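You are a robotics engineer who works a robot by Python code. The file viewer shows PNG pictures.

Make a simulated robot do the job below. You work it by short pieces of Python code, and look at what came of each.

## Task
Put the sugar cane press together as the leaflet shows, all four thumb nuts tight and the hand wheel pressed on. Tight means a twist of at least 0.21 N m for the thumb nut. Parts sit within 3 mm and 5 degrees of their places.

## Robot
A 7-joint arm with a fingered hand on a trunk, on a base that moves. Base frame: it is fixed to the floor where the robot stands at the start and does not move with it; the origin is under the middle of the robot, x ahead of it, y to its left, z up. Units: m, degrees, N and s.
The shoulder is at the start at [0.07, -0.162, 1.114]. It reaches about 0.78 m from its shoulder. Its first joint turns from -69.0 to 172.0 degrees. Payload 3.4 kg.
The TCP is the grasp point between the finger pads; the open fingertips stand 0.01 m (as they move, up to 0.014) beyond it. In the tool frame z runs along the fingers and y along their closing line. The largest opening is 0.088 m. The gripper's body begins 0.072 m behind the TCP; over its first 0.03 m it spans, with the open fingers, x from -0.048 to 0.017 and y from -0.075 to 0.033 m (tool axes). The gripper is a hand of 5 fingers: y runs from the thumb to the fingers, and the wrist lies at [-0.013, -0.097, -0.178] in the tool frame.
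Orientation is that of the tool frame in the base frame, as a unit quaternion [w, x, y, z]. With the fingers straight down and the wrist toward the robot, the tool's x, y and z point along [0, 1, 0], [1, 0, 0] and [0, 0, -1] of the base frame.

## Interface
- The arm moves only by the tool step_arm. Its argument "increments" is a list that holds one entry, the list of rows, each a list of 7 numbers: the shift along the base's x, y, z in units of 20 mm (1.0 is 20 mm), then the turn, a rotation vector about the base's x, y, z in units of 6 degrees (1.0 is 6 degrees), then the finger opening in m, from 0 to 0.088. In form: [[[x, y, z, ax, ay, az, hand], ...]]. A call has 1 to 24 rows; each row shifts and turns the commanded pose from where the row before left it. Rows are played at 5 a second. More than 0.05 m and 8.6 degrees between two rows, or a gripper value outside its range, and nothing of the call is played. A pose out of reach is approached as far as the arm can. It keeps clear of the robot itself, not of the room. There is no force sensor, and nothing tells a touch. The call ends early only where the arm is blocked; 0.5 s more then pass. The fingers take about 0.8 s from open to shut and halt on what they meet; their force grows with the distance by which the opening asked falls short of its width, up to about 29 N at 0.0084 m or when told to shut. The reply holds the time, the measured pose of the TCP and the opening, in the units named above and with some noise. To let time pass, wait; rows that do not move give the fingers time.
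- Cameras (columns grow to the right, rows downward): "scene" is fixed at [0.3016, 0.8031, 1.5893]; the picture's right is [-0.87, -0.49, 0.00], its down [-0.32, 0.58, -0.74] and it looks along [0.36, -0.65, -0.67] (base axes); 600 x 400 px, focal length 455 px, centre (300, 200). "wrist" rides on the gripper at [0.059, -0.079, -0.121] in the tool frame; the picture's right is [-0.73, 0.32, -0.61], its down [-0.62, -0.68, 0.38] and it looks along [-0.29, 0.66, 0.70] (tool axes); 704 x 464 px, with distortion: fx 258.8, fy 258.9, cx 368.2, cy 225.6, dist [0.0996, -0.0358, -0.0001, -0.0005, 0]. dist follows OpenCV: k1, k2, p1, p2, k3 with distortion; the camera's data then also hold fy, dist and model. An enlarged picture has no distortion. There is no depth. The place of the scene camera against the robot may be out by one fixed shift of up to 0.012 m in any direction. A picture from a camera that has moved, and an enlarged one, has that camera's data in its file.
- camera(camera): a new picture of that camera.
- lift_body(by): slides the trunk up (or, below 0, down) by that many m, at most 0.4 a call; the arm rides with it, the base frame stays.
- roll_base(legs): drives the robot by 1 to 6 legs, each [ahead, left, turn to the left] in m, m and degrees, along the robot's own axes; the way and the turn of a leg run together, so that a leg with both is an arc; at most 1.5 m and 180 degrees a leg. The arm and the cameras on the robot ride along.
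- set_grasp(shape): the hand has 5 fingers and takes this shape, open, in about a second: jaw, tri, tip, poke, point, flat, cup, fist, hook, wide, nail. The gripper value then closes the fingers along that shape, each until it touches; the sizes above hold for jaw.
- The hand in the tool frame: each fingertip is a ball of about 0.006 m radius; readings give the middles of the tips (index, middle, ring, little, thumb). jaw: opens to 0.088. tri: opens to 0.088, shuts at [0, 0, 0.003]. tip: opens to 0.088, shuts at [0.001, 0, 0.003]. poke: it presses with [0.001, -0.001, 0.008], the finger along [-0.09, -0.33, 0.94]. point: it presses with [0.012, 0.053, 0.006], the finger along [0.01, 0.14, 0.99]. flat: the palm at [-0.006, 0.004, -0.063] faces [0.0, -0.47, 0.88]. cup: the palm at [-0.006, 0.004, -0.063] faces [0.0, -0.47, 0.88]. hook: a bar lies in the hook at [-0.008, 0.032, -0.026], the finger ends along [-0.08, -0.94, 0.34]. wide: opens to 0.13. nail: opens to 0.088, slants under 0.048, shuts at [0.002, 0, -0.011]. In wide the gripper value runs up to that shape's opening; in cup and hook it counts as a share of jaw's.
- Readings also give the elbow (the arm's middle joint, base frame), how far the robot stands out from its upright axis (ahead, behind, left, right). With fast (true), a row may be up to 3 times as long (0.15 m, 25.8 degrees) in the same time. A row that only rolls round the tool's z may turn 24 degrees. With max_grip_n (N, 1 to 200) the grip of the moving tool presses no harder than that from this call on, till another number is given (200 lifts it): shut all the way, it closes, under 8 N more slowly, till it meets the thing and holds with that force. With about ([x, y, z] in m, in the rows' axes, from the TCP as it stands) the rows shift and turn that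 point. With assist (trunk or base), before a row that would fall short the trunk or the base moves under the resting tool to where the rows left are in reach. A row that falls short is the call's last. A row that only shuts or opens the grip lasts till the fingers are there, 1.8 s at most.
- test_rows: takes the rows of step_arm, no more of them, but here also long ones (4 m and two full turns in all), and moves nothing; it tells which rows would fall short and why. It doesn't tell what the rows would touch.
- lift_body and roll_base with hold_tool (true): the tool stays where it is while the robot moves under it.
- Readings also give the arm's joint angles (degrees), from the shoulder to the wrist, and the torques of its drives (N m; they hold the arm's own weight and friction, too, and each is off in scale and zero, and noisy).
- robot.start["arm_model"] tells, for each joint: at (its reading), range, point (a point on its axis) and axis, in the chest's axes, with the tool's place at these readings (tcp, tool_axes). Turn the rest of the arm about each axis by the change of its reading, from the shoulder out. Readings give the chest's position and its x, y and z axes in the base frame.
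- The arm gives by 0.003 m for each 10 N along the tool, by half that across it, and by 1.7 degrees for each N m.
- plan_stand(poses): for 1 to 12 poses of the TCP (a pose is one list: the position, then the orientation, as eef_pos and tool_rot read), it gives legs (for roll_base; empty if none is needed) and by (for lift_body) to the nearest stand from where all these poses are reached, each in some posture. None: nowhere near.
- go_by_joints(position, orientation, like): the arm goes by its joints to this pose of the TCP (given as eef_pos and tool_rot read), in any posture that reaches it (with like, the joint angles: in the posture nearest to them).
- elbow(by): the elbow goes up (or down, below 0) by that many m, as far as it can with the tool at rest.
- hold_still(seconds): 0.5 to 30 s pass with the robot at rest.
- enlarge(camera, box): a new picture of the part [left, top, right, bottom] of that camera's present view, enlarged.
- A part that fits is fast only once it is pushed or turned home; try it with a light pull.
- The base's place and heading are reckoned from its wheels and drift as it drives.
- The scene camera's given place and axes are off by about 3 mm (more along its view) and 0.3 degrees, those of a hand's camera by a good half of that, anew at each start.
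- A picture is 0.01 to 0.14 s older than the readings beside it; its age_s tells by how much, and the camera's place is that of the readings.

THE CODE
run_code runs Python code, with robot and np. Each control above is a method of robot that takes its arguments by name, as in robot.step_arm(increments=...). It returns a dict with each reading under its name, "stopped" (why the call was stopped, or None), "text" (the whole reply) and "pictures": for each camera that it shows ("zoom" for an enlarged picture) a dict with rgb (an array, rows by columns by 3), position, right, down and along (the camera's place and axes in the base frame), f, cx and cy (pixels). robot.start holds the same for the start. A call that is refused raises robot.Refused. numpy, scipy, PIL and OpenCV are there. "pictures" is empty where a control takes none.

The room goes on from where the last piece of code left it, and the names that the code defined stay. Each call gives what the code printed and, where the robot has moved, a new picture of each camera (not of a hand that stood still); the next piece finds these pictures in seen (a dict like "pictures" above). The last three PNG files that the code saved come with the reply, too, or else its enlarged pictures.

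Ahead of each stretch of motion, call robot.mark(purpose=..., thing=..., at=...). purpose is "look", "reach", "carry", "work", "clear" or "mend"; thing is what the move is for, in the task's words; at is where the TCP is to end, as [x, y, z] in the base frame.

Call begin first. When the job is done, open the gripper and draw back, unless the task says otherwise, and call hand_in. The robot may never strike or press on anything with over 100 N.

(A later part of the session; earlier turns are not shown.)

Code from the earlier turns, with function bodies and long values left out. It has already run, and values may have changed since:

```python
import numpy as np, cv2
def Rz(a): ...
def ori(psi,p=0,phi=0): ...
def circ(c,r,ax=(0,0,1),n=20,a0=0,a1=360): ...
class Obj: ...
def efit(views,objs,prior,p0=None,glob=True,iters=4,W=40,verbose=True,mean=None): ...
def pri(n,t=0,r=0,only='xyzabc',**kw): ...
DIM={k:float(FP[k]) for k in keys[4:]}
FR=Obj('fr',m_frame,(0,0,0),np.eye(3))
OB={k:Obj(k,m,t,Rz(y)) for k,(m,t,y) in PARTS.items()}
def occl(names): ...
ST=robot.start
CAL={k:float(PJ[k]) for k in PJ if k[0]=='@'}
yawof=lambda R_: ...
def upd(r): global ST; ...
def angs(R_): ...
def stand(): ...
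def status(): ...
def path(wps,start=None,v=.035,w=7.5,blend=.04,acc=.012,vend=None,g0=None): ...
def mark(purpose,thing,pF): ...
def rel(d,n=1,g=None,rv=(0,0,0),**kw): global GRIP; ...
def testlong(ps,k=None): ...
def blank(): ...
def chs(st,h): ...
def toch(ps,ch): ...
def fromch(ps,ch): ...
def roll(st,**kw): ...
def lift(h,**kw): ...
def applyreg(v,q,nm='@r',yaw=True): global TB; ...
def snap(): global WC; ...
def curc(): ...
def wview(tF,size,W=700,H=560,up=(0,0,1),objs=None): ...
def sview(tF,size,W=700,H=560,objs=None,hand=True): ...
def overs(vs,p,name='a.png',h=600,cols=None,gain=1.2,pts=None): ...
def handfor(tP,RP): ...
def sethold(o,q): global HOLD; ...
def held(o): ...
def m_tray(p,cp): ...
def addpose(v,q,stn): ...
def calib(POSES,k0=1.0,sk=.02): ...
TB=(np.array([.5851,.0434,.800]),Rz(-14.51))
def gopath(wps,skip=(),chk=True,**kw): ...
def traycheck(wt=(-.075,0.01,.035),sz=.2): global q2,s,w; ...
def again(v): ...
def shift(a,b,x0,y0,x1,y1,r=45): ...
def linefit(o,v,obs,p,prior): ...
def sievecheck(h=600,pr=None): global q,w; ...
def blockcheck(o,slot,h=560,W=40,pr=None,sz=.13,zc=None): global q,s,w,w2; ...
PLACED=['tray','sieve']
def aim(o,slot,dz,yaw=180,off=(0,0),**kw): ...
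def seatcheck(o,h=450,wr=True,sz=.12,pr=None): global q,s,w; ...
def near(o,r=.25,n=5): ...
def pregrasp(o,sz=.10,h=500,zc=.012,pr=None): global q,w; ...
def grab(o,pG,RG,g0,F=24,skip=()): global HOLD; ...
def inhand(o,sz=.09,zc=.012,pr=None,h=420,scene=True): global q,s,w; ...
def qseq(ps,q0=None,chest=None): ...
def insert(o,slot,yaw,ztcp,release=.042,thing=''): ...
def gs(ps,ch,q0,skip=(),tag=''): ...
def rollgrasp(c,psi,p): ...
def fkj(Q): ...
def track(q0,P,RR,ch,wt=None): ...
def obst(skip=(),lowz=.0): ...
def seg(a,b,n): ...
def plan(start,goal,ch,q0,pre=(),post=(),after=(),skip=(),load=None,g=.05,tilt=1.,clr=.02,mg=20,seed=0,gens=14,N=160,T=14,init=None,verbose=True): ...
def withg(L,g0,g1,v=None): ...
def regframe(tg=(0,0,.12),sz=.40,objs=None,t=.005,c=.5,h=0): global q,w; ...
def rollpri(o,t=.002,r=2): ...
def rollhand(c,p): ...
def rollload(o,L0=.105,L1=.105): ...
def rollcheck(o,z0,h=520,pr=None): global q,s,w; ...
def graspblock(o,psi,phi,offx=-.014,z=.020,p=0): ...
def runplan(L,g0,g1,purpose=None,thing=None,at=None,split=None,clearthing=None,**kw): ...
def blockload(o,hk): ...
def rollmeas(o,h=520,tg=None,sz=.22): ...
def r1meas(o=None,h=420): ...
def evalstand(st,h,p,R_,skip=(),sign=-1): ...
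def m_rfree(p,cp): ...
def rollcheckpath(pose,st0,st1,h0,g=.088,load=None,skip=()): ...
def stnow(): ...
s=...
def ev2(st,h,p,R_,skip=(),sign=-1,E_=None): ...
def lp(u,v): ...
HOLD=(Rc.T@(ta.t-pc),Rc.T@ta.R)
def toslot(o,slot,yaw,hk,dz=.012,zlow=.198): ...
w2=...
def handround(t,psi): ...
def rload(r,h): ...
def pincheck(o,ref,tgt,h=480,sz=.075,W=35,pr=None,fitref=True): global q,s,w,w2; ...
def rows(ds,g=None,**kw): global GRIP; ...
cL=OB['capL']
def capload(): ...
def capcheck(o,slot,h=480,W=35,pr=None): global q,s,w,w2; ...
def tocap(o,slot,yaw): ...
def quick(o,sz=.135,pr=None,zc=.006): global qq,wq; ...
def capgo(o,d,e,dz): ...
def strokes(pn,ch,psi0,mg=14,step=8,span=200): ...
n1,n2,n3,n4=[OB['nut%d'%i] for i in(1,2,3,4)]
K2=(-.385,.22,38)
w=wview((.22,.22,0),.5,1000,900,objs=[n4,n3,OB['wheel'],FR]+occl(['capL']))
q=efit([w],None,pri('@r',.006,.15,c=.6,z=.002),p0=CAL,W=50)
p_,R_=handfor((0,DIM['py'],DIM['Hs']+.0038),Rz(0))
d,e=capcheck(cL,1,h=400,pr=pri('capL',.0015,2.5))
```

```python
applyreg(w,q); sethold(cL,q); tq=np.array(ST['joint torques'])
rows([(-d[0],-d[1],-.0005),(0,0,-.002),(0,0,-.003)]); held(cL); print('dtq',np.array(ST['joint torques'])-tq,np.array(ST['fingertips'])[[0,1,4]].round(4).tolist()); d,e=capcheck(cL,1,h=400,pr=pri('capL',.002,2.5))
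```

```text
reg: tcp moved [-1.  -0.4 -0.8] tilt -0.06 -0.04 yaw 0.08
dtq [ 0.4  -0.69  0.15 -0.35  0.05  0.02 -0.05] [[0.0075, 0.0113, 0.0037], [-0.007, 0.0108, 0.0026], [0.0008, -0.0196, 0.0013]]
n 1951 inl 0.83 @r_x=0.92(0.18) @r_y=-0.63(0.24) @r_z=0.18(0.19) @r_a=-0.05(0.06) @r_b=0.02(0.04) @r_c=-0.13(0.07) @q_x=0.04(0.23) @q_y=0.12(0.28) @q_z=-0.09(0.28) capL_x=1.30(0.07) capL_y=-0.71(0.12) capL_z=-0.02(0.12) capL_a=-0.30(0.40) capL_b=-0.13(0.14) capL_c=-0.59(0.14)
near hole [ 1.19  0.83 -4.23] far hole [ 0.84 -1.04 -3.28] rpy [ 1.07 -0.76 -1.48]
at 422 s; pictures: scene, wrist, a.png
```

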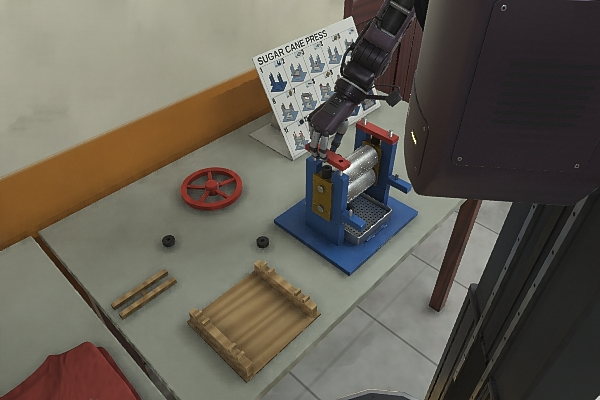

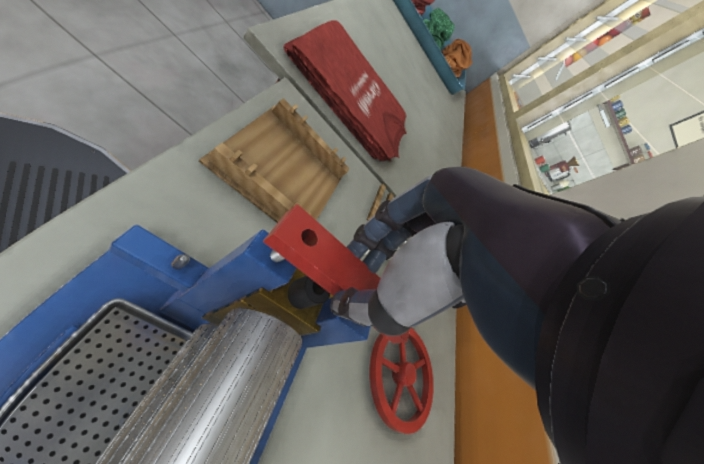

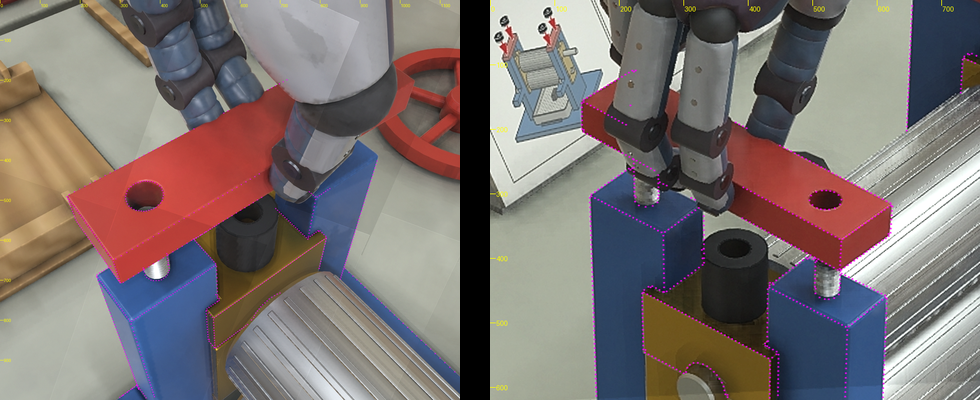

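```python
applyreg(w,q); sethold(cL,q); tq=np.array(ST['joint torques'])
rows([(-.0006,0,-.005,0,0,.5),(0,0,-.007),(0,0,-.006),(0,0,-.004),(0,0,-.0012)]); print('dtq',np.array(ST['joint torques'])-tq); held(cL); d,e=capcheck(cL,1,h=300,pr=pri('capL',.002,2))
if d[2]<-.025:
    mark('clear','left red cap',(0,.085,.27)); rel([0,0,0],1,g=.04); snap(); status()
    cL.t=np.array([0,DIM['py'],DIM['H']]); cL.R=Rz(0); d,e=capcheck(cL,1,h=480,pr=pri('capL',.001,1))
```

```text
reg: tcp moved [ 1.1 -0.9  0.1] tilt -0.05 0.02 yaw -0.13
dtq [-0.48 -2.22 -0.84 -0.05 -0.04 -0.1   0.01]
n 1549 inl 0.83 @r_x=0.24(0.19) @r_y=2.02(0.31) @r_z=0.54(0.25) @r_a=-0.01(0.09) @r_b=-0.05(0.05) @r_c=0.08(0.08) @q_x=0.02(0.23) @q_y=0.11(0.28) @q_z=-0.05(0.29) capL_x=0.55(0.07) capL_y=2.02(0.13) capL_z=0.73(0.13) capL_a=-0.29(0.42) capL_b=-0.01(0.15) capL_c=-0.02(0.14)
near hole [  0.45   0.74 -26.29] far hole [  0.1   -1.23 -25.36] rpy [ 0.67 -0.74 -1.57]
t 424.7 tcp [-0.0003  0.0859  0.2226] ang [88.04  3.3  -6.5 ] open 0.0408 q [75.5, 99.7, -141.0, 114.6, 22.5, 9.1, 13.0] elbow [-0.071 -0.132  0.626] chest [-0.38   0.218  0.637] 37.6 stopped None
n 1510 inl 0.85 @r_x=-1.19(0.19) @r_y=1.15(0.33) @r_z=-0.43(0.28) @r_a=-0.05(0.08) @r_b=-0.04(0.06) @r_c=0.16(0.09) @q_x=0.06(0.23) @q_y=0.10(0.28) @q_z=0.08(0.30) capL_x=0.21(0.07) capL_y=-0.80(0.13) capL_z=0.85(0.13) capL_a=0.35(0.40) capL_b=0.14(0.16) capL_c=-0.49(0.14)
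near hole [  0.37  -0.49 -26.35] far hole [  0.05  -1.1  -26.53] rpy [ 0.35  0.14 -0.48]
at 425 s; pictures: scene, wrist, a.png
```

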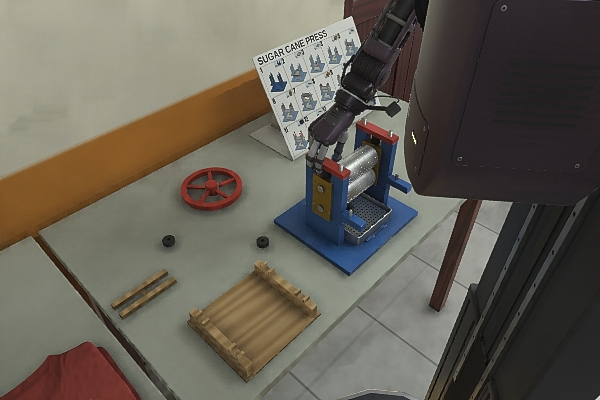

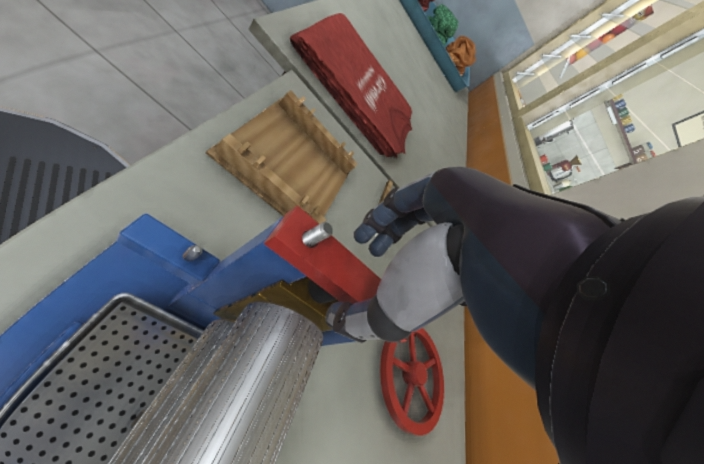

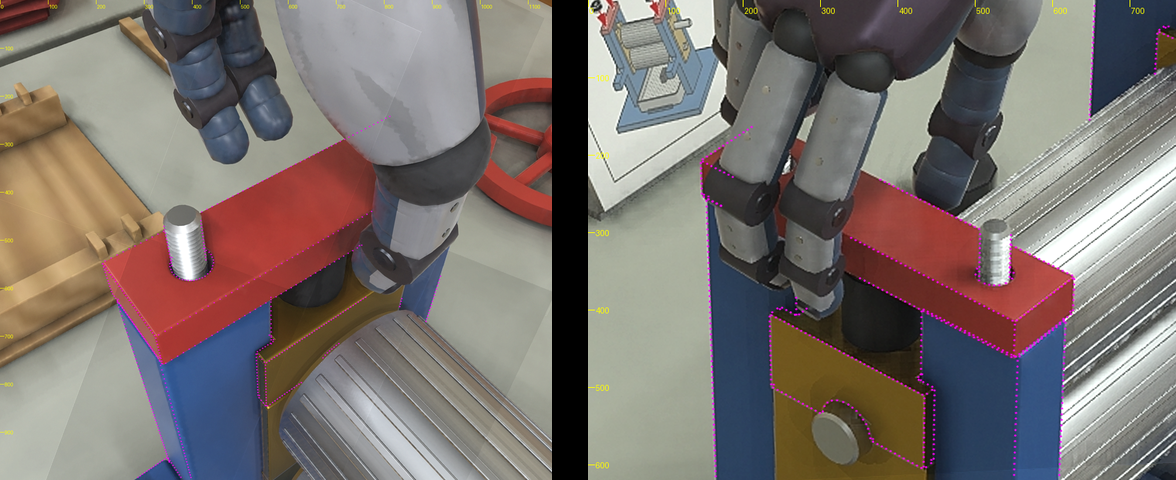

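```python
applyreg(w,q); cL.t,cL.R=cL.pose(q); PLACED.append('capL')
q0=np.array(ST['joint angles']); pc,Rc=curc(); ch0=stand(); St=stnow(); N=(-.44,.18,8); chN=chs(N,.64)
studs={'FL':np.array([DIM['px'],DIM['py'],DIM['Hs']]),'NL':np.array([-DIM['px'],DIM['py'],DIM['Hs']]),'FR':np.array([DIM['px'],-DIM['py'],DIM['Hs']]),'NR':np.array([-DIM['px'],-DIM['py'],DIM['Hs']])}
for hC,psi in((.54,30),(.52,45),(.5,60),(.54,45)):
    RG=ori(psi); pG=n4.t+[0,0,.014]; chC=chs(St,hC)
    pre_=(pG+[0,0,.075],RG,0.); goal=fromch(toch([pre_],chC),ch0)[0]
    up=(studs['FL']+[0.02,0.01,.07],ori(85),0); upC=fromch(toch([up],chN),chC)[0]
    aft=[([pre_[:2],(pG,RG),(pG+[0,0,.03],RG),upC[:2]],chC),([up[:2],(studs['FL']+[0,0,.014],ori(95)),(studs['FL']+[0,0,.014],ori(10))],chN)]
    print(hC,psi,upC[0],angs(upC[1]),end=' '); A_=plan((pc,Rc),goal[:2],ch0,q0,pre=[(pc+[0,0.004,.035],Rc)],after=aft,tilt=.5,g=.04,skip=['nut4'],gens=10)
    ps=path(withg(A_[0],.04,.044),start=curc(),v=.04,w=8.2); gs(ps,stand(),q0); testlong(ps)
blank()
```

```text
reg: tcp moved [-1.3  1.3 -0.4] tilt -0.05 -0.04 yaw 0.16
0.54 30 [0.0914 0.3911 0.2069] [114.79  -0.     0.  ] plan cost 0.56 len 0.37 (direct 0.36) margin 15 (step 33/34 j6) hand 0.022 arm 0.064 tilt 3 yaw 2 q [ 40.  41. -58.  68.  32. -42.  44.] end [ 35.  50. -65. 114.  19. -66.  64.]
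           margin  10@0/17 j3 step 36 q4min  68  [ 36.  38. -49.  68.  30. -45.  38.]
every row is in reach

0.52 45 [0.0914 0.3911 0.1869] [114.79  -0.     0.  ] plan cost 0.54 len 0.37 (direct 0.36) margin 13 (step 32/33 j6) hand 0.019 arm 0.049 tilt 4 yaw -1 q [ 40.  43. -54.  68.  49. -39.  16.] end [ 26.  47. -53. 114.  18. -68.  56.]
           margin  10@0/17 j3 step 14 q4min  68  [ 49.  47. -73.  68.  53. -33.  25.]
every row is in reach

0.5 60 [0.0914 0.3911 0.1669] [114.79  -0.     0.  ] plan cost 0.54 len 0.37 (direct 0.36) margin 14 (step 30/31 j6) hand 0.025 arm 0.048 tilt 5 yaw -6 q [ 49.  47. -66.  66.  75. -35. -10.] end [ 31.  49. -59. 114.  19. -67.  60.]
           margin  10@0/17 j3 step 14 q4min  66  [ 50.  48. -68.  66.  75. -35. -10.]
every row is in reach

0.54 45 [0.0914 0.3911 0.2069] [114.79  -0.     0.  ] plan cost 0.65 len 0.38 (direct 0.36) margin 11 (step 32/33 j6) hand 0.022 arm 0.053 tilt 5 yaw 0 q [ 35.  38. -43.  64.  46. -40.   8.] end [ 20.  43. -43. 114.  17. -70.  49.]
           margin  10@0/17 j3 step 19 q4min  64  [ 38.  40. -51.  64.  49. -38.  12.]
every row is in reach
at 425 s; pictures: scene, wrist, z.png
```

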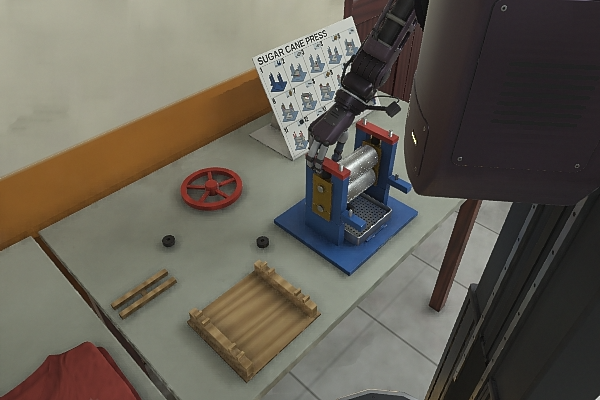

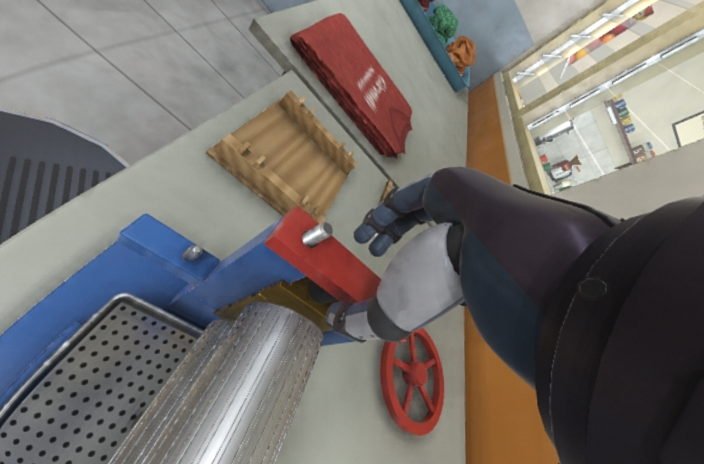

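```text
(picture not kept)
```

```python
hC=.52; ny=yawof(n4.R); psi=min([ny+18+36*k for k in range(-12,12)],key=lambda a:abs(a-48)); print(ny,psi)
RG=ori(psi); pG=n4.t+[0,0,.014]; chC=chs(St,hC)
pre_=(pG+[0,0,.075],RG,0.); goal=fromch(toch([pre_],chC),ch0)[0]
up=(studs['FL']+[0.02,0.01,.07],ori(85),0); upC=fromch(toch([up],chN),chC)[0]
aft=[([pre_[:2],(pG,RG),(pG+[0,0,.03],RG),upC[:2]],chC),([up[:2],(studs['FL']+[0,0,.014],ori(95)),(studs['FL']+[0,0,.014],ori(15))],chN)]
A_=plan((pc,Rc),goal[:2],ch0,q0,pre=[(pc+[0,0.004,.04],Rc)],after=aft,tilt=.5,g=.04,skip=['nut4'],clr=.024)
if runplan(A_[0],.04,.044,'reach','thumb nut',pG,split=pc+[0,0.004,.04],clearthing='left red cap',blend=.02):
    lift(hC); snap(); status(); pregrasp(n4,.06,h=450,zc=.01,pr={**pri('@r',.003,.12,z=.002),**pri('nut4',0,8,'c')}); print(yawof(n4.R))
```

```text
-13.685697171997266 40.31430282800274
plan cost 0.53 len 0.37 (direct 0.36) margin 18 (step 31/32 j6) hand 0.024 arm 0.051 tilt 2 yaw -1 q [ 42.  44. -58.  70.  44. -40.  27.] end [ 32.  50. -60. 113.  22. -63.  56.]
           margin  10@0/17 j3 step 42 q4min  70  [  73.   45. -117.   70.   46.  -21.   64.]
t 429.9 tcp [0.2432 0.3531 0.2031] ang [40.77 -0.16  0.04] open 0.043 q [48.9, 46.5, -73.1, 70.6, 45.7, -35.2, 35.7] elbow [0.039 0.086 0.488] chest [-0.38   0.22   0.636] 37.8 stopped None
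t 431.9 tcp [0.2434 0.3536 0.088 ] ang [40.77 -0.16  0.04] open 0.043 q [49.3, 46.5, -74.2, 70.2, 45.8, -34.4, 36.2] elbow [0.043 0.084 0.376] chest [-0.38   0.222  0.522] 37.8 stopped None
n 484 inl 0.67 @r_x=1.08(0.39) @r_y=0.24(0.43) @r_z=-0.20(0.33) @r_a=0.02(0.11) @r_b=0.03(0.11) @r_c=0.00(0.12) nut4_c=-1.62(0.26)
reg: tcp moved [ 1.   0.3 -0.3] tilt 0.02 0.03 yaw 0.0
-15.305171461498047
at 432 s; pictures: scene, wrist, a.png
```

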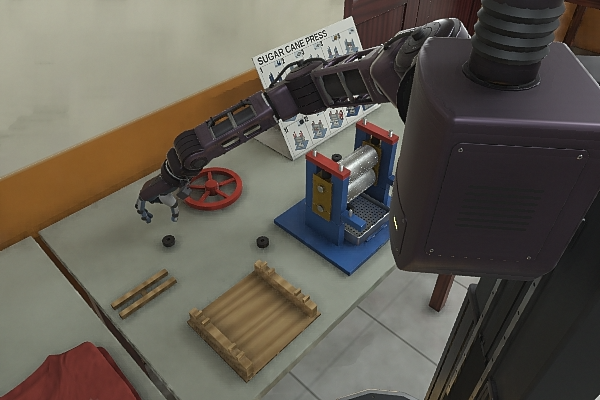

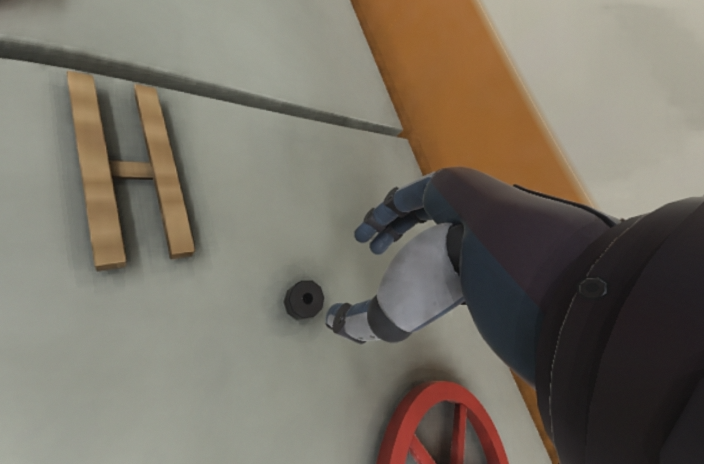

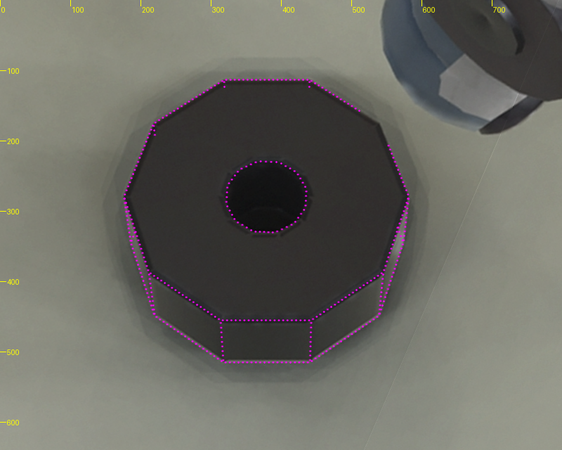

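```python
ny=yawof(n4.R); psi=min([ny+18+36*k for k in range(-12,12)],key=lambda a:abs(a-42)); RG=ori(psi,1.5,0); pG=n4.t+[0,0,.0138]+ori(psi)[:,1]*.001
grab(n4,pG,RG,.042,F=9); status()
mark('carry','thumb nut',studs['FL']+[0,0,.013])
pc,Rc=curc(); gopath([(pc+[0,0,.03],Rc,0.)],chk=False,v=.016,acc=.008); inhand(n4,sz=.06,zc=.01,scene=True,pr=pri('nut4',.002,4),h=480); print(HOLD[1][:,2],np.array(ST['fingertips'])[[0,1,4]].round(4).tolist())
```

```text
rows 6 margin 47 bad [] {'fing': (0.0051, 'table', 6), 'arm': (0.0535, 'stud11', 6), 'wrist': (0.1258, 'wheel11', 6), 'palm': (0.1526, 'wheel0', 6)} q [ 45.  37. -76.  51.  44. -21.  36.]
  miss cam [-0.2  0.6 -1. ] eef [ 0.3  0.7 -1.5] deg [ 0.35  0.36 -0.01]
open 0.0236 [[0.0071, 0.0147, 0.0036], [-0.0073, 0.0165, 0.0031], [-0.0212, -0.0059, -0.0465], [-0.0294, -0.007, -0.0526], [0.0005, -0.0199, 0.0021]]
t 435.0 tcp [0.2461 0.3526 0.0125] ang [38.6   1.41  0.35] open 0.0236 q [44.1, 36.6, -74.2, 50.5, 45.2, -21.5, 33.5] elbow [0.022 0.124 0.336] chest [-0.379  0.222  0.522] 37.8 stopped None
  miss cam [ 0.7 -0.6  0.5] eef [ 0.3 -0.5  0.7] deg [-0.05  0.05  0.04]
n 410 inl 0.76 nut4_x=0.71(0.82) nut4_y=0.07(0.36) nut4_z=-1.30(0.82) nut4_a=0.98(0.37) nut4_b=1.24(0.30) nut4_c=1.89(0.38) @r_x=-0.61(0.81) @r_y=-0.11(0.44) @r_z=0.82(0.84) @r_a=0.01(0.10) @r_b=0.01(0.10) @r_c=-0.01(0.10)
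reg: tcp moved [-0.6 -0.1  0.8] tilt 0.01 0.01 yaw -0.01
[0.2465 0.3509 0.0292] [  0.58   1.47 -13.36] hold [-0.0014 -0.0003  0.0151]
[-0.0189  0.0314 -0.9993] [[0.008, 0.0151, 0.0041], [-0.0073, 0.0165, 0.0031], [0.0005, -0.0199, 0.0021]]
at 436 s; pictures: scene, wrist, a.png
```

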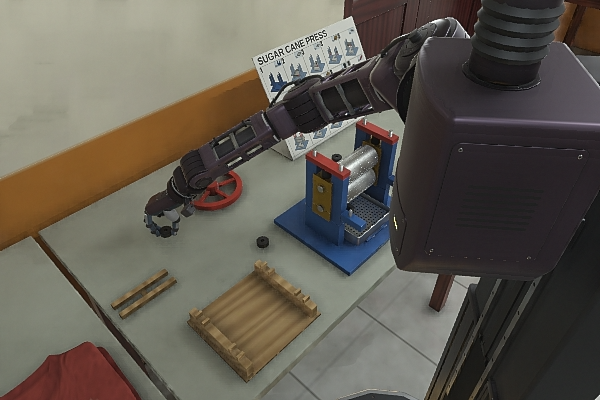

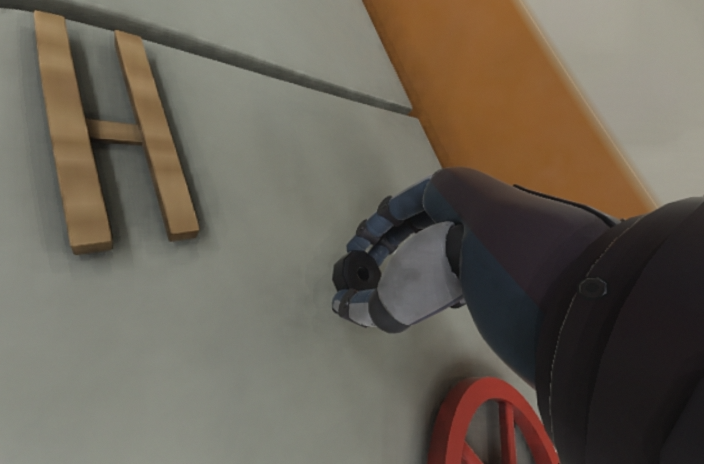

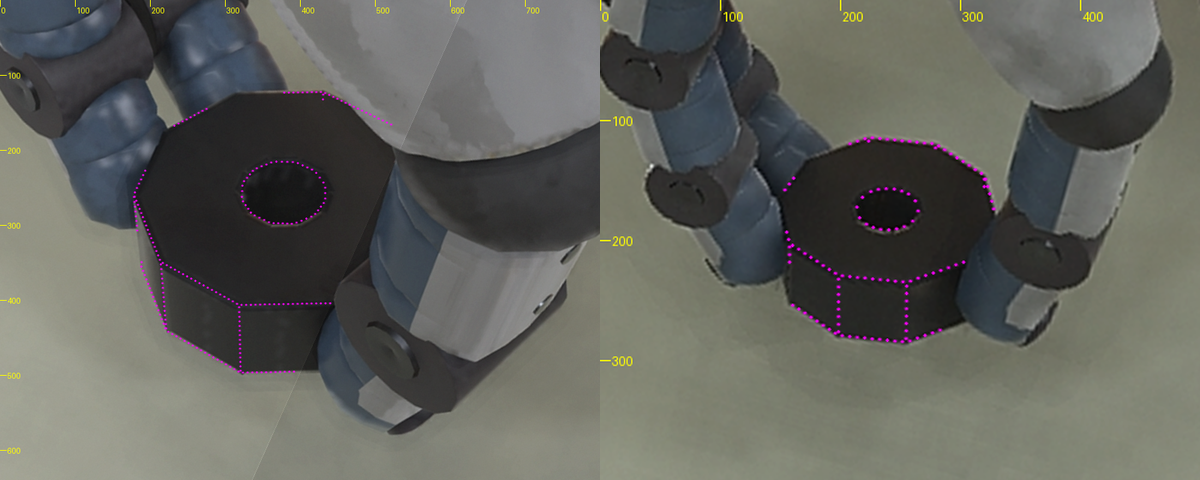

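```python
q0=np.array(ST['joint angles']); ch0=stand(); up=(studs['FL']+[0.012,0.012,.062],ori(92),0); upC=fromch(toch([up],chN),ch0)[0]
aft=[([up[:2],(studs['FL']+[0,0,.014],ori(97)),(studs['FL']+[0,0,.014],ori(10))],chN)]
A_=plan(curc(),upC[:2],ch0,q0,after=aft,tilt=.25,g=.03,skip=['nut4']); rollcheckpath((upC[0]+[0,0,.64-ch0[0][2]],upC[1]),stnow(),N,.64,g=.03)
if runplan(A_[0],0,0,v=.036,w=7,acc=.009):
    lift(.64); roll(N); snap(); held(n4); status()
    regframe(tg=(0,.04,.15),sz=.36,objs=[FR,cL]+occl([k for k in PLACED if k!='capL']+['nut4']),t=.008,c=.8,h=520); held(n4); print(curc()[0],angs(curc()[1]))
```

```text
plan cost 0.33 len 0.22 (direct 0.21) margin 17 (step 23/24 j6) hand 0.047 arm 0.067 tilt 1 yaw -4 q [ 62.  52. -81.  90. 104. -54. -59.] end [ 40.  52. -72. 114.  19. -64.  68.]
drive clearance [0.256 0.236 0.218 0.201 0.176 0.149 0.123 0.098 0.075 0.058 0.054]
           margin  28@18/18 j6 step  7 q4min  60  [ 63.  52. -82.  90. 105. -53. -59.]
t 440.1 tcp [0.0841 0.3954 0.1806] ang [121.74   0.32  -0.17] open 0.0219 q [61.8, 51.3, -80.7, 90.0, 104.2, -53.2, -58.7] elbow [0.063 0.077 0.425] chest [-0.38   0.219  0.523] 37.8 stopped None
t 444.2 tcp [0.0492 0.0987 0.2964] ang [92.08  0.35 -0.08] open 0.02 q [62.2, 51.4, -81.4, 90.1, 104.5, -52.9, -58.7] elbow [-0.13  -0.166  0.542] chest [-0.44   0.18   0.639] 8.0 stopped None
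n 474 inl 0.88 @r_x=-0.62(0.45) @r_y=-2.09(0.48) @r_z=0.07(0.47) @r_a=-0.02(0.11) @r_b=-0.04(0.08) @r_c=-0.17(0.15)
reg: tcp moved [-0.3 -2.3  0.1] tilt -0.02 -0.04 yaw -0.17
[0.049  0.0961 0.2969] [91.84  0.37 -0.01]
at 444 s; pictures: scene, wrist, a.png
```

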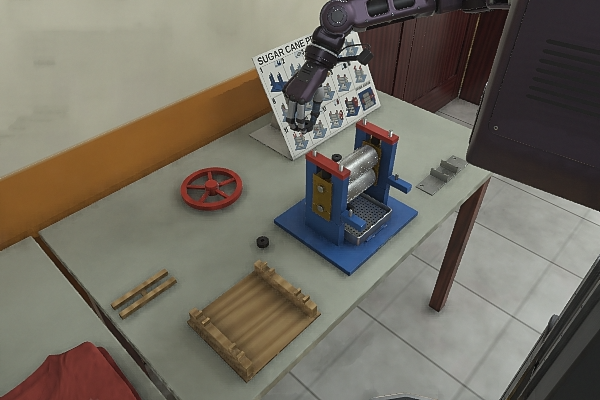

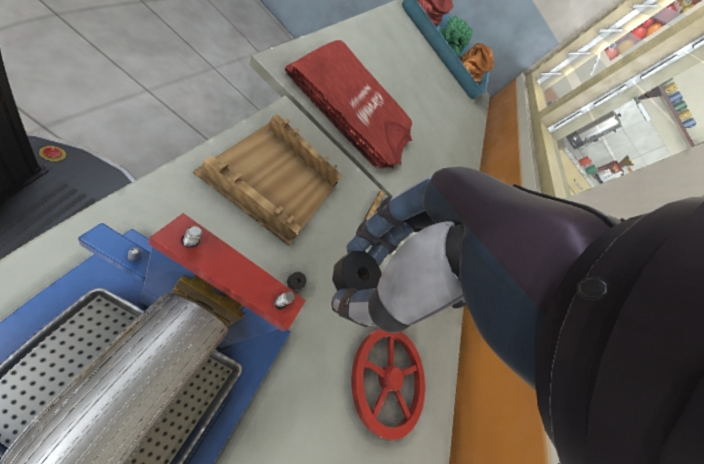

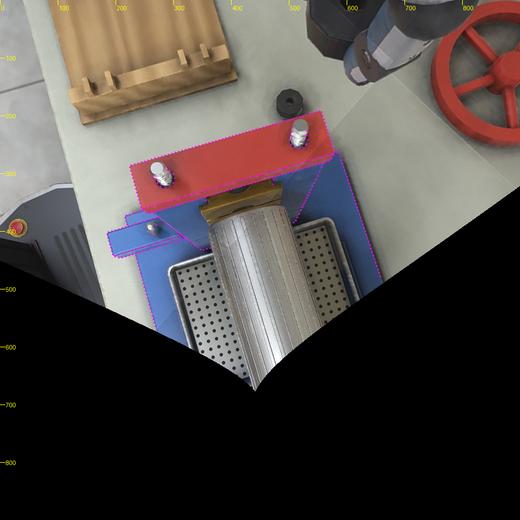

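```python
def m_tips(p,cp):
    E_=[]
    for k,c in studs.items():
        if k not in NUTON: E_+=circ((c[0],c[1],p['Hs']-.0009),p['rs'],n=12)
    return E_,[]
NUTON={}; TIPS=Obj('tips',m_tips,[0,0,0],np.eye(3))
def nutcheck(o,key,h=480,W=35,pr=None,sz=.07,show_=True,verbose=True):
    global w,w2,s,q
    tg=studs[key]; fit=[OB[k] for k in PLACED if k[:3]=='cap']; oc=occl([k for k in PLACED if k[:3]!='cap' and k!=o.n])
    c=np.array([tg[0],tg[1],(o.t[2]+.01+.228)/2])
    w=wview(c,sz,900,850,objs=[FR,TIPS,o]+fit+oc); w2=wview((0,tg[1]*.6,.16),.30,900,900,objs=[FR]+fit+occl([o.n])+oc)
    s=sview(c+[-tg[0]*.3,0,-.005],.115,700,600,objs=[FR,TIPS,o]+fit+oc); s['cg']=s['cg']+[('@q',np.eye(3))]
    q=efit([w2,w,s],None,{**pri('@r',.002,.15,c=.25),**pri('@q',.0005,0),**(pr or pri(o.n,.0015,2.5,c=5))},p0=CAL,W=W,verbose=verbose); t,R_=o.pose(q)
    print('nut',((t-tg)*1000).round(2),'axis',np.degrees(R_[:2,2]).round(2),'yaw',round(yawof(R_),1),'tips',(np.array(ST['fingertips'])[[0,1,4]]*1000).round(1).tolist())
    if show_: overs([w,s],q,h=h,gain=1.4)
    return t-tg
p_,R_=handround(studs['FL']+[0,0,.007],95); print(angs(R_))
gopath([(p_+[0,0,.015],R_,0.),(p_,R_,0.)],chk=False,v=.016,acc=.006,blend=.012); held(n4); d=nutcheck(n4,'FL')
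```

```text
[95.02  1.8  -1.08]
  miss cam [-1.8 -1.1  0.7] eef [-2.3  0.5 -0.1] deg [-0.16 -0.18 -0.36]
n 1424 inl 0.86 @r_x=0.97(0.21) @r_y=0.23(0.21) @r_z=0.36(0.17) @r_a=0.05(0.05) @r_b=-0.04(0.05) @r_c=0.11(0.07) @q_x=0.09(0.25) @q_y=0.09(0.29) @q_z=0.22(0.28) nut4_x=1.46(0.10) nut4_y=0.99(0.12) nut4_z=0.43(0.10) nut4_a=1.90(0.35) nut4_b=-1.51(0.29) nut4_c=0.91(0.35)
nut [-0.28 -0.18  8.12] axis [-1.67 -1.76] yaw 43.5 tips [[7.0, 14.1, 3.5], [-6.3, 15.5, 2.5], [-0.6, -19.1, 2.4]]
at 446 s; pictures: scene, wrist, a.png
```

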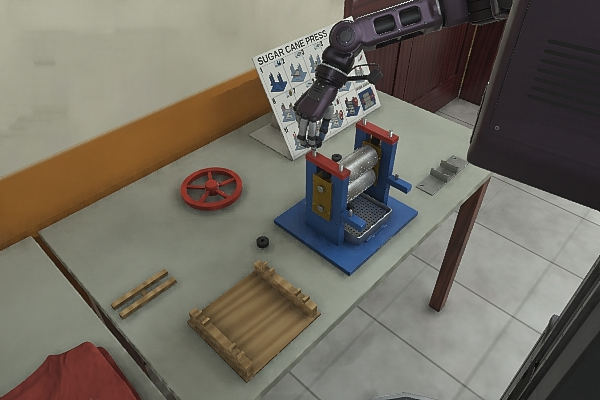

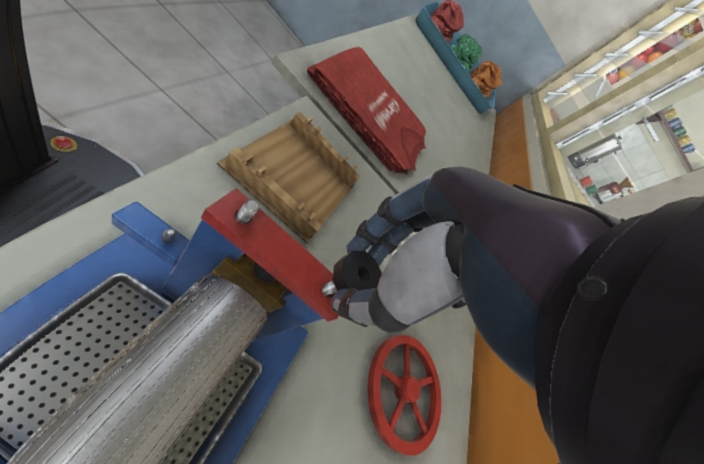

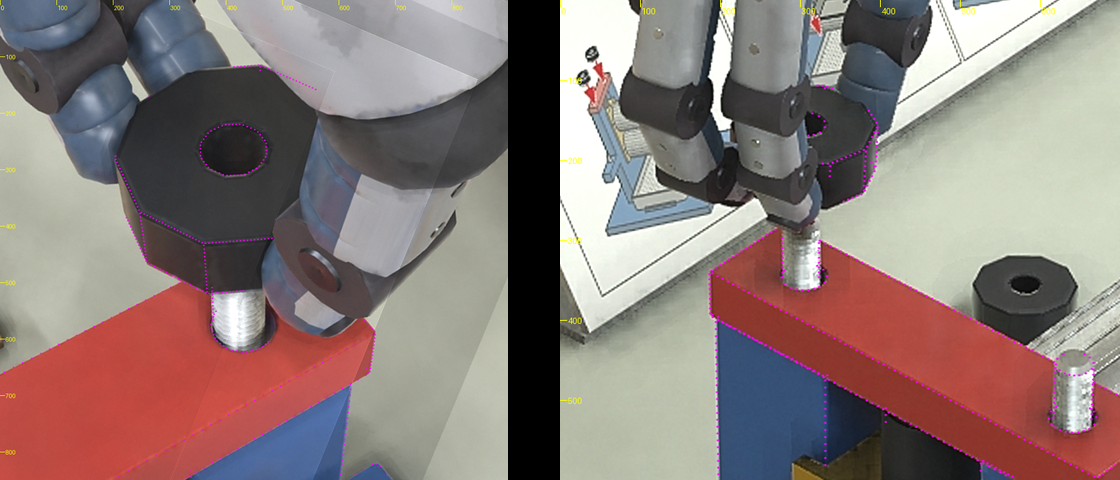

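```python
applyreg(w,q); sethold(n4,q); R_=ori(95); p_=studs['FL']+[0,0,.0025]-R_@HOLD[0]
gopath([(p_,R_,0.)],chk=False,v=.004,w=2,acc=.003); held(n4); d=nutcheck(n4,'FL',h=400); print(angs(curc()[1]))
```

```text
reg: tcp moved [0.9 0.4 0.5] tilt 0.05 -0.04 yaw 0.11
  miss cam [ 0.1 -0.8 -0.5] eef [-0.  -0.5 -0.6] deg [0.02 0.18 0.38]
n 1417 inl 0.85 @r_x=0.32(0.20) @r_y=0.30(0.18) @r_z=0.74(0.17) @r_a=0.04(0.05) @r_b=0.06(0.05) @r_c=0.02(0.07) @q_x=0.09(0.25) @q_y=0.03(0.29) @q_z=0.15(0.28) nut4_x=0.23(0.10) nut4_y=0.24(0.12) nut4_z=1.17(0.10) nut4_a=-0.69(0.36) nut4_b=1.00(0.31) nut4_c=1.34(0.34)
nut [ 0.3  -0.54  3.12] axis [0.62 0.62] yaw 45.4 tips [[7.1, 14.0, 2.8], [-6.3, 15.5, 2.5], [-0.6, -19.1, 2.4]]
[95.38  0.04  0.18]
at 446 s; pictures: scene, wrist, a.png
```

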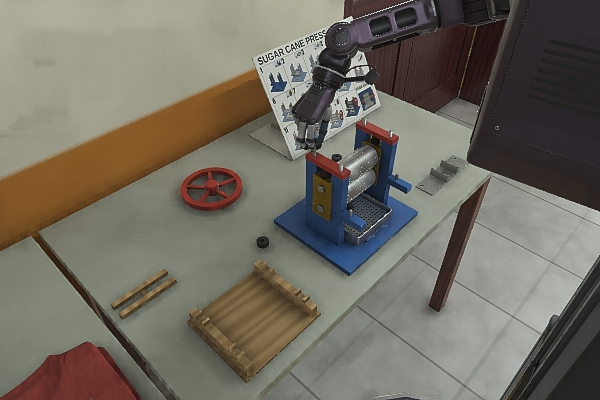

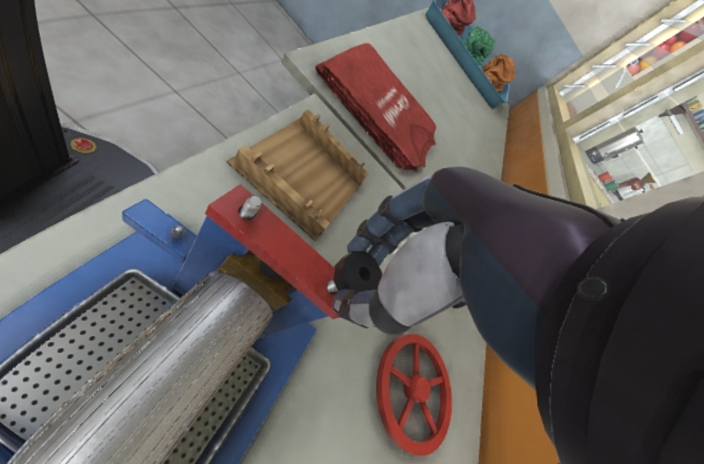

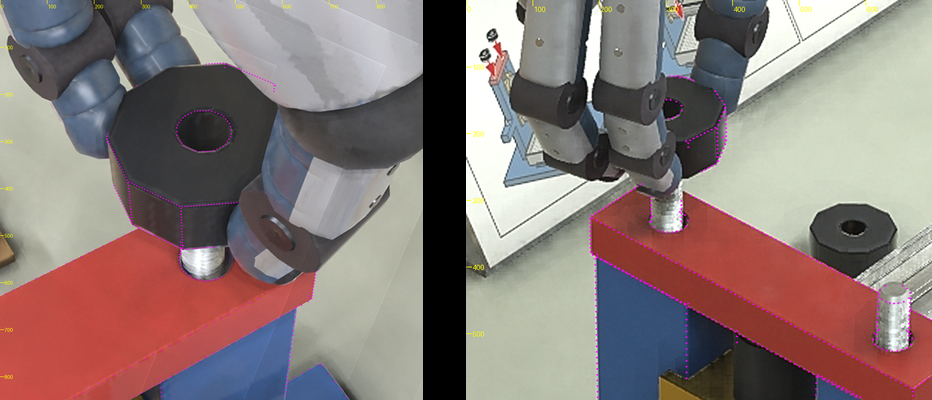

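```python
applyreg(w,q); sethold(n4,q)
def tqavg(n=6):
    T_=[]
    for i in range(n):
        r=robot.camera(camera='wrist')
        if 'joint torques' in r: T_.append(r['joint torques'])
    return np.mean(T_,0) if T_ else np.array(ST['joint torques'])
r=robot.camera(camera='wrist'); print([k for k in r.keys()])
tq=np.array(ST['joint torques'])
rows([(-d[0],-d[1],-.0015),(0,0,-.002),(0,0,-.0021)]); held(n4); print('dtq',np.array(ST['joint torques'])-tq); d=nutcheck(n4,'FL',h=400); print(angs(curc()[1]))
```

```text
reg: tcp moved [0.2 0.4 0.7] tilt 0.04 0.06 yaw 0.02
['stopped', 'text', 'taken', 'pictures']
dtq [-0.92 -0.29  0.18 -0.06  0.09  0.07 -0.05]
n 1386 inl 0.84 @r_x=0.28(0.20) @r_y=-1.61(0.19) @r_z=0.73(0.17) @r_a=0.08(0.05) @r_b=0.07(0.05) @r_c=-0.06(0.07) @q_x=0.11(0.24) @q_y=0.08(0.29) @q_z=0.20(0.29) nut4_x=0.17(0.09) nut4_y=-1.78(0.11) nut4_z=0.94(0.10) nut4_a=-0.74(0.31) nut4_b=0.78(0.27) nut4_c=-0.09(0.34)
nut [-0.16  0.01 -2.97] axis [1.31 1.44] yaw 45.4 tips [[7.1, 14.0, 2.8], [-6.3, 15.5, 2.5], [-0.6, -19.1, 2.4]]
[95.43 -0.04  0.1 ]
at 448 s; pictures: scene, wrist, a.png
```

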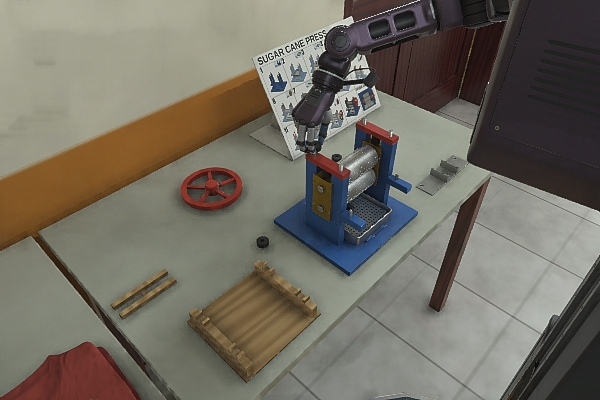

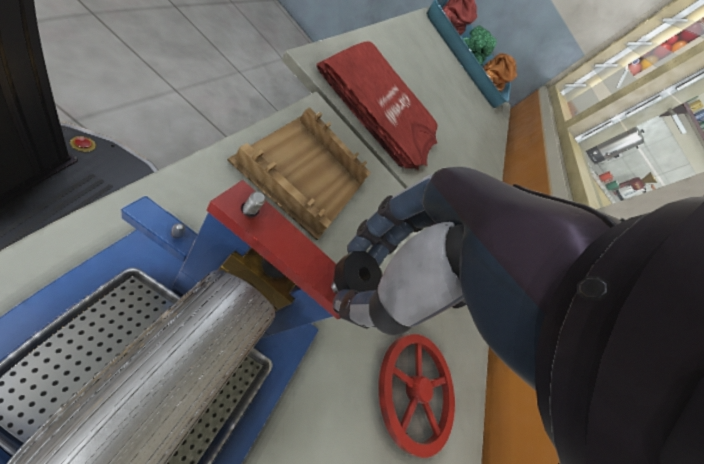

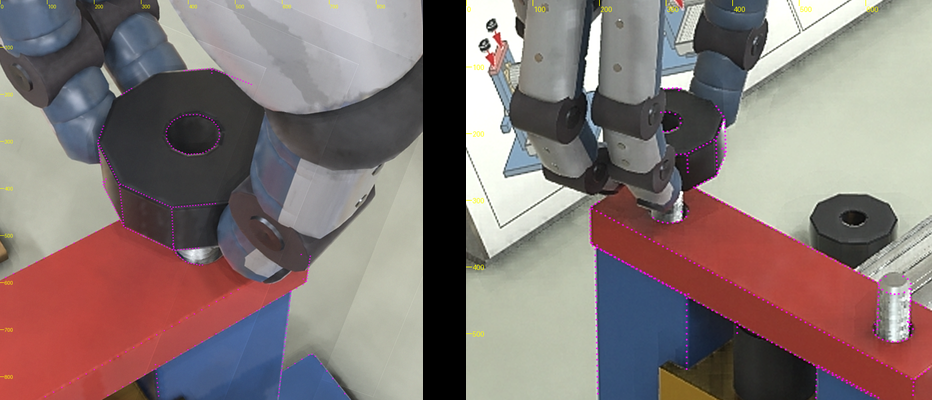

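```python
applyreg(w,q); sethold(n4,q); tq=np.array(ST['joint torques'])
for i in range(5):
    z0=d[2]; rows([(0,0,-.0015),(0,0,-.0015)]); held(n4); print('dtq',np.array(ST['joint torques'])-tq); d=nutcheck(n4,'FL',h=400,verbose=False); applyreg(w,q); sethold(n4,q); print(HOLD[0])
    if z0-d[2]<.0018 or d[2]<-.0135: break
```

```text
reg: tcp moved [ 0.2 -1.5  0.8] tilt 0.08 0.07 yaw -0.06
dtq [-0.05  0.67 -0.13  0.74 -0.06  0.14  0.06]
nut [-0.14  0.45 -5.37] axis [1.36 0.7 ] yaw 45.4 tips [[7.1, 14.0, 2.8], [-6.3, 15.5, 2.5], [-0.6, -19.1, 2.4]]
reg: tcp moved [-0.7  0.7 -1.5] tilt -0.01 0.16 yaw -0.02
[-0.0021  0.      0.0147]
dtq [ 0.23 -0.01  0.21  0.01 -0.04  0.15  0.01]
nut [-0.01 -0.09 -7.97] axis [1.05 0.93] yaw 45.6 tips [[7.1, 14.0, 2.8], [-6.3, 15.5, 2.5], [-0.6, -19.1, 2.4]]
reg: tcp moved [ 0.9 -1.1  0.9] tilt -0.05 0.1 yaw 0.08
[-0.002  -0.0001  0.0147]
dtq [-1.08 -0.63 -0.49 -0.19 -0.22  0.26 -0.04]
nut [-0.13 -0.16 -9.59] axis [ 0.16 -0.71] yaw 46.9 tips [[7.1, 14.0, 2.8], [-8.3, 14.6, 1.5], [-0.2, -20.3, 1.6]]
reg: tcp moved [-0.1  2.  -0.1] tilt 0.01 0.06 yaw 0.12
[-0.002  -0.0004  0.0141]
at 450 s; pictures: scene, wrist, a.png
```

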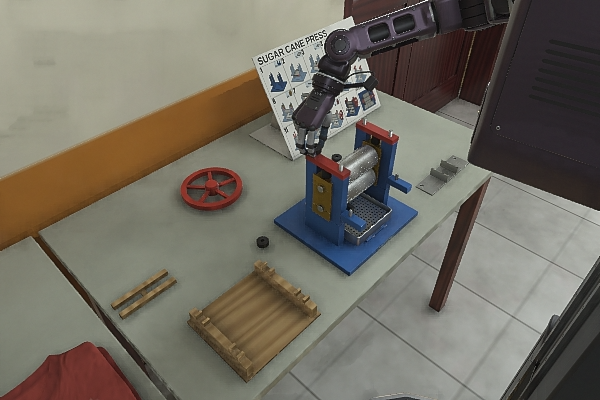

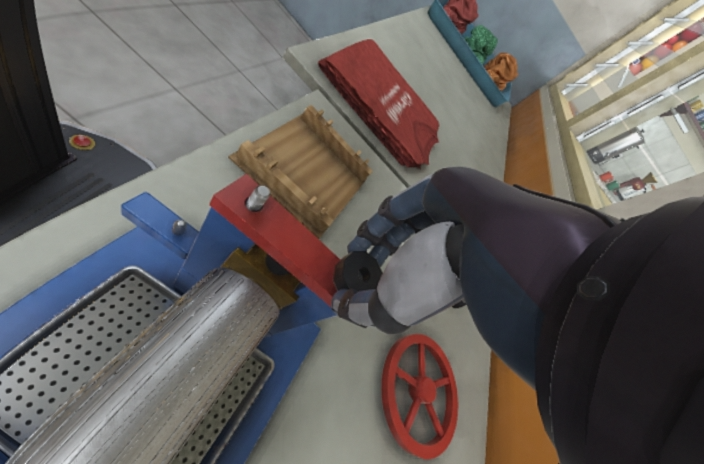

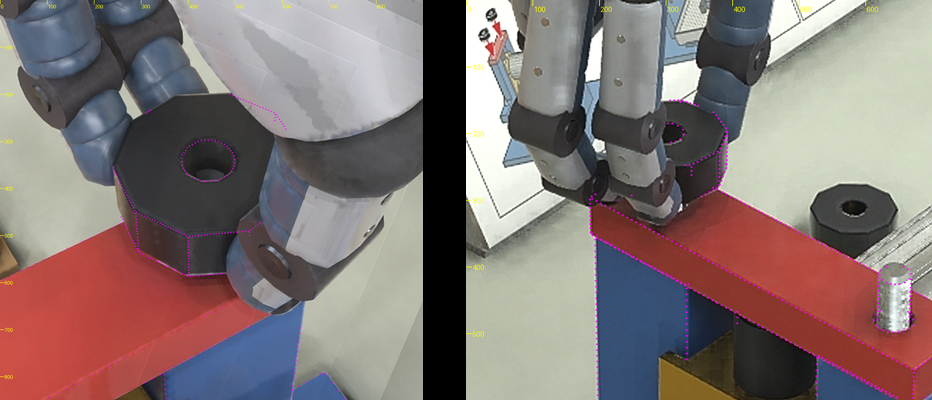

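```python
status(); print(ST["joints allow a turn about the tool's z of"])
def rollrows(a,n,g,dz=0): return [[0,0,dz/n/.02,0,0,a/n/6,g]]*n
for a in(-90,-120,-150,-190,40,80):
    print(a,robot.test_rows(increments=[rollrows(a,max(6,abs(a)//8+1),0.)])['text'].split('fingertips')[0].strip()[:400])
pc,Rc=curc(); q0=np.array(ST['joint angles'])
for sg,n in((-1,16),(1,6)):
    RR=np.array([Rz(sg*8*(i+1))@Rc for i in range(n)]); Q,PS,ER=track(q0,np.tile(pc,(1,n,1)),RR[None],stand()); print(np.c_[95+sg*8*(np.arange(n)+1),Q[0].round(0),PS[0,:,3].round(2)])
blank()
```

```text
t 449.8 tcp [0.0344 0.0861 0.2413] ang [95.5 -0.   0. ] open 0.0225 q [55.2, 49.2, -80.9, 84.1, 105.5, -51.2, -69.4] elbow [-0.135 -0.159  0.515] chest [-0.442  0.175  0.64 ] 8.1 stopped None
[30.0, -120.0]
-90 every row is in reach
-120 every row is in reach
-150 every row is in reach
-190 would fall short: row 24 (row 24: joint 6, 7 at its end (1 is at the shoulder); short by 0.001 m and 3.0 degrees; another posture of the arm reaches the last pose; with assist the robot looks for a place from which the rows are in reach)
40 every row is in reach
80 every row is in reach
[[ 87.    55.    51.   -82.    88.   102.   -45.   -60.    -0.14  -0.17   0.52]
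 [ 79.    55.    53.   -84.    91.    96.   -39.   -48.    -0.15  -0.18   0.52]
 [ 71.    55.    55.   -86.    95.    87.   -34.   -33.    -0.15  -0.18   0.53]
 [ 63.    55.    56.   -87.    98.    75.   -31.   -15.    -0.15  -0.19   0.53]
 [ 55.    53.    56.   -86.   102.    61.   -32.     4.    -0.16  -0.19   0.53]
 [ 47.    50.    56.   -83.   104.    49.   -35.    20.    -0.17  -0.19   0.52]
 [ 39.    46.    56.   -78.   107.    39.   -40.    34.    -0.17  -0.19   0.51]
 [ 31.    43.    55.   -75.   109.    31.   -46.    45.    -0.18  -0.19   0.5 ]
 [ 23.    40.    53.   -72.   111.    25.   -53.    54.    -0.18  -0.18   0.49]
 [ 15.    38.    51.   -70.   112.    20.   -60.    62.    -0.18  -0.18   0.48]
 [  7.    37.    49.   -69.   113.    17.   -67.    69.    -0.18  -0.17   0.47]
 [ -1.    35.    47.   -67.   113.    14.   -74.    76.    -0.18  -0.16   0.46]
 [ -9.    35.    44.   -66.   112.    12.   -80.    81.    -0.18  -0.15   0.45]
 [-17.    34.    41.   -65.   111.    11.   -87.    87.    -0.18  -0.14   0.44]
 [-25.    34.    38.   -64.   110.    10.   -93.    92.    -0.17  -0.12   0.43]
 [-33.    33.    35.   -62.   108.     9.   -99.    97.    -0.17  -0.11   0.43]]
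[[ 103.     56.     47.    -80.     80.    108.    -57.    -79.     -0.13   -0.15    0.51]
 [ 111.     57.     44.    -80.     76.    110.    -63.    -86.     -0.12   -0.14    0.51]
 [ 119.     58.     42.    -81.     72.    110.    -69.    -94.     -0.11   -0.13    0.51]
 [ 127.     59.     39.    -81.     68.    110.    -74.   -101.     -0.1    -0.11    0.51]
 [ 135.     60.     37.    -82.     65.    110.    -79.   -108.     -0.1    -0.1     0.51]
 [ 143.     62.     34.    -84.     62.    109.    -84.   -114.     -0.09   -0.09    0.51]]
at 450 s; pictures: scene, wrist, z.png
```

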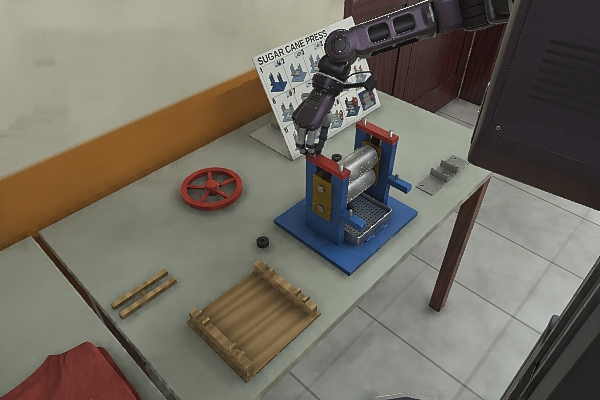

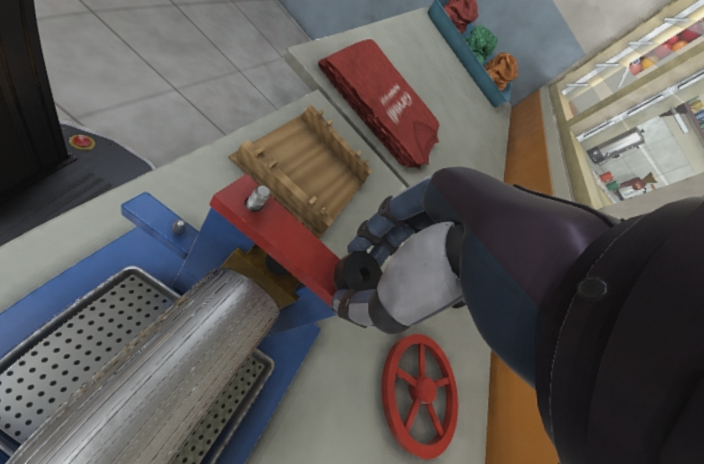

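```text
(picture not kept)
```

```python
mark('work','thumb nut',studs['FL']+[0,0,-.001])
pc,Rc=curc(); ab=TB[1]@(Rc@(HOLD[0]*[1,1,0])); tq=np.array(ST['joint torques']); z0=d[2]; y0=yawof(n4.pose(q)[1])
prof=np.array([4,8,8.5,8.5,8.5,8.5,8.5,8.5,8.5,8.5,6.5,3.]); prof*=89.5/prof.sum()
r=upd(robot.step_arm(increments=[[[0,0,-.0004/.02/len(prof),0,0,-float(a)/6,0.] for a in prof]],about=[float(a) for a in ab])); print(r['stopped']); snap(); status(); held(n4)
d=nutcheck(n4,'FL',h=480); print('dz',(d[2]-z0)*1000,'dyaw',yawof(n4.pose(q)[1])-y0)
```

```text
None
t 452.4 tcp [0.0368 0.0886 0.2427] ang [5.98 0.49 0.03] open 0.0215 q [34.0, 47.6, -65.2, 112.5, 15.5, -68.5, 68.5] elbow [-0.185 -0.16   0.456] chest [-0.441  0.175  0.641] 8.1 stopped None
n 1722 inl 0.85 @r_x=-0.46(0.18) @r_y=0.41(0.14) @r_z=-0.55(0.15) @r_a=0.11(0.04) @r_b=-0.11(0.05) @r_c=-0.07(0.05) @q_x=0.08(0.24) @q_y=0.01(0.29) @q_z=0.18(0.29) nut4_x=-0.76(0.19) nut4_y=-0.33(0.11) nut4_z=0.39(0.16) nut4_a=0.16(0.27) nut4_b=1.48(0.31) nut4_c=1.24(0.34)
nut [-0.84  0.44 -9.37] axis [ 0.52 -0.51] yaw -41.3 tips [[7.1, 14.0, 2.8], [-7.5, 16.1, 2.8], [-2.4, -18.8, 2.3]]
dz 0.22611509908812555 dyaw -88.15923959701416
at 452 s; pictures: scene, wrist, a.png
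```

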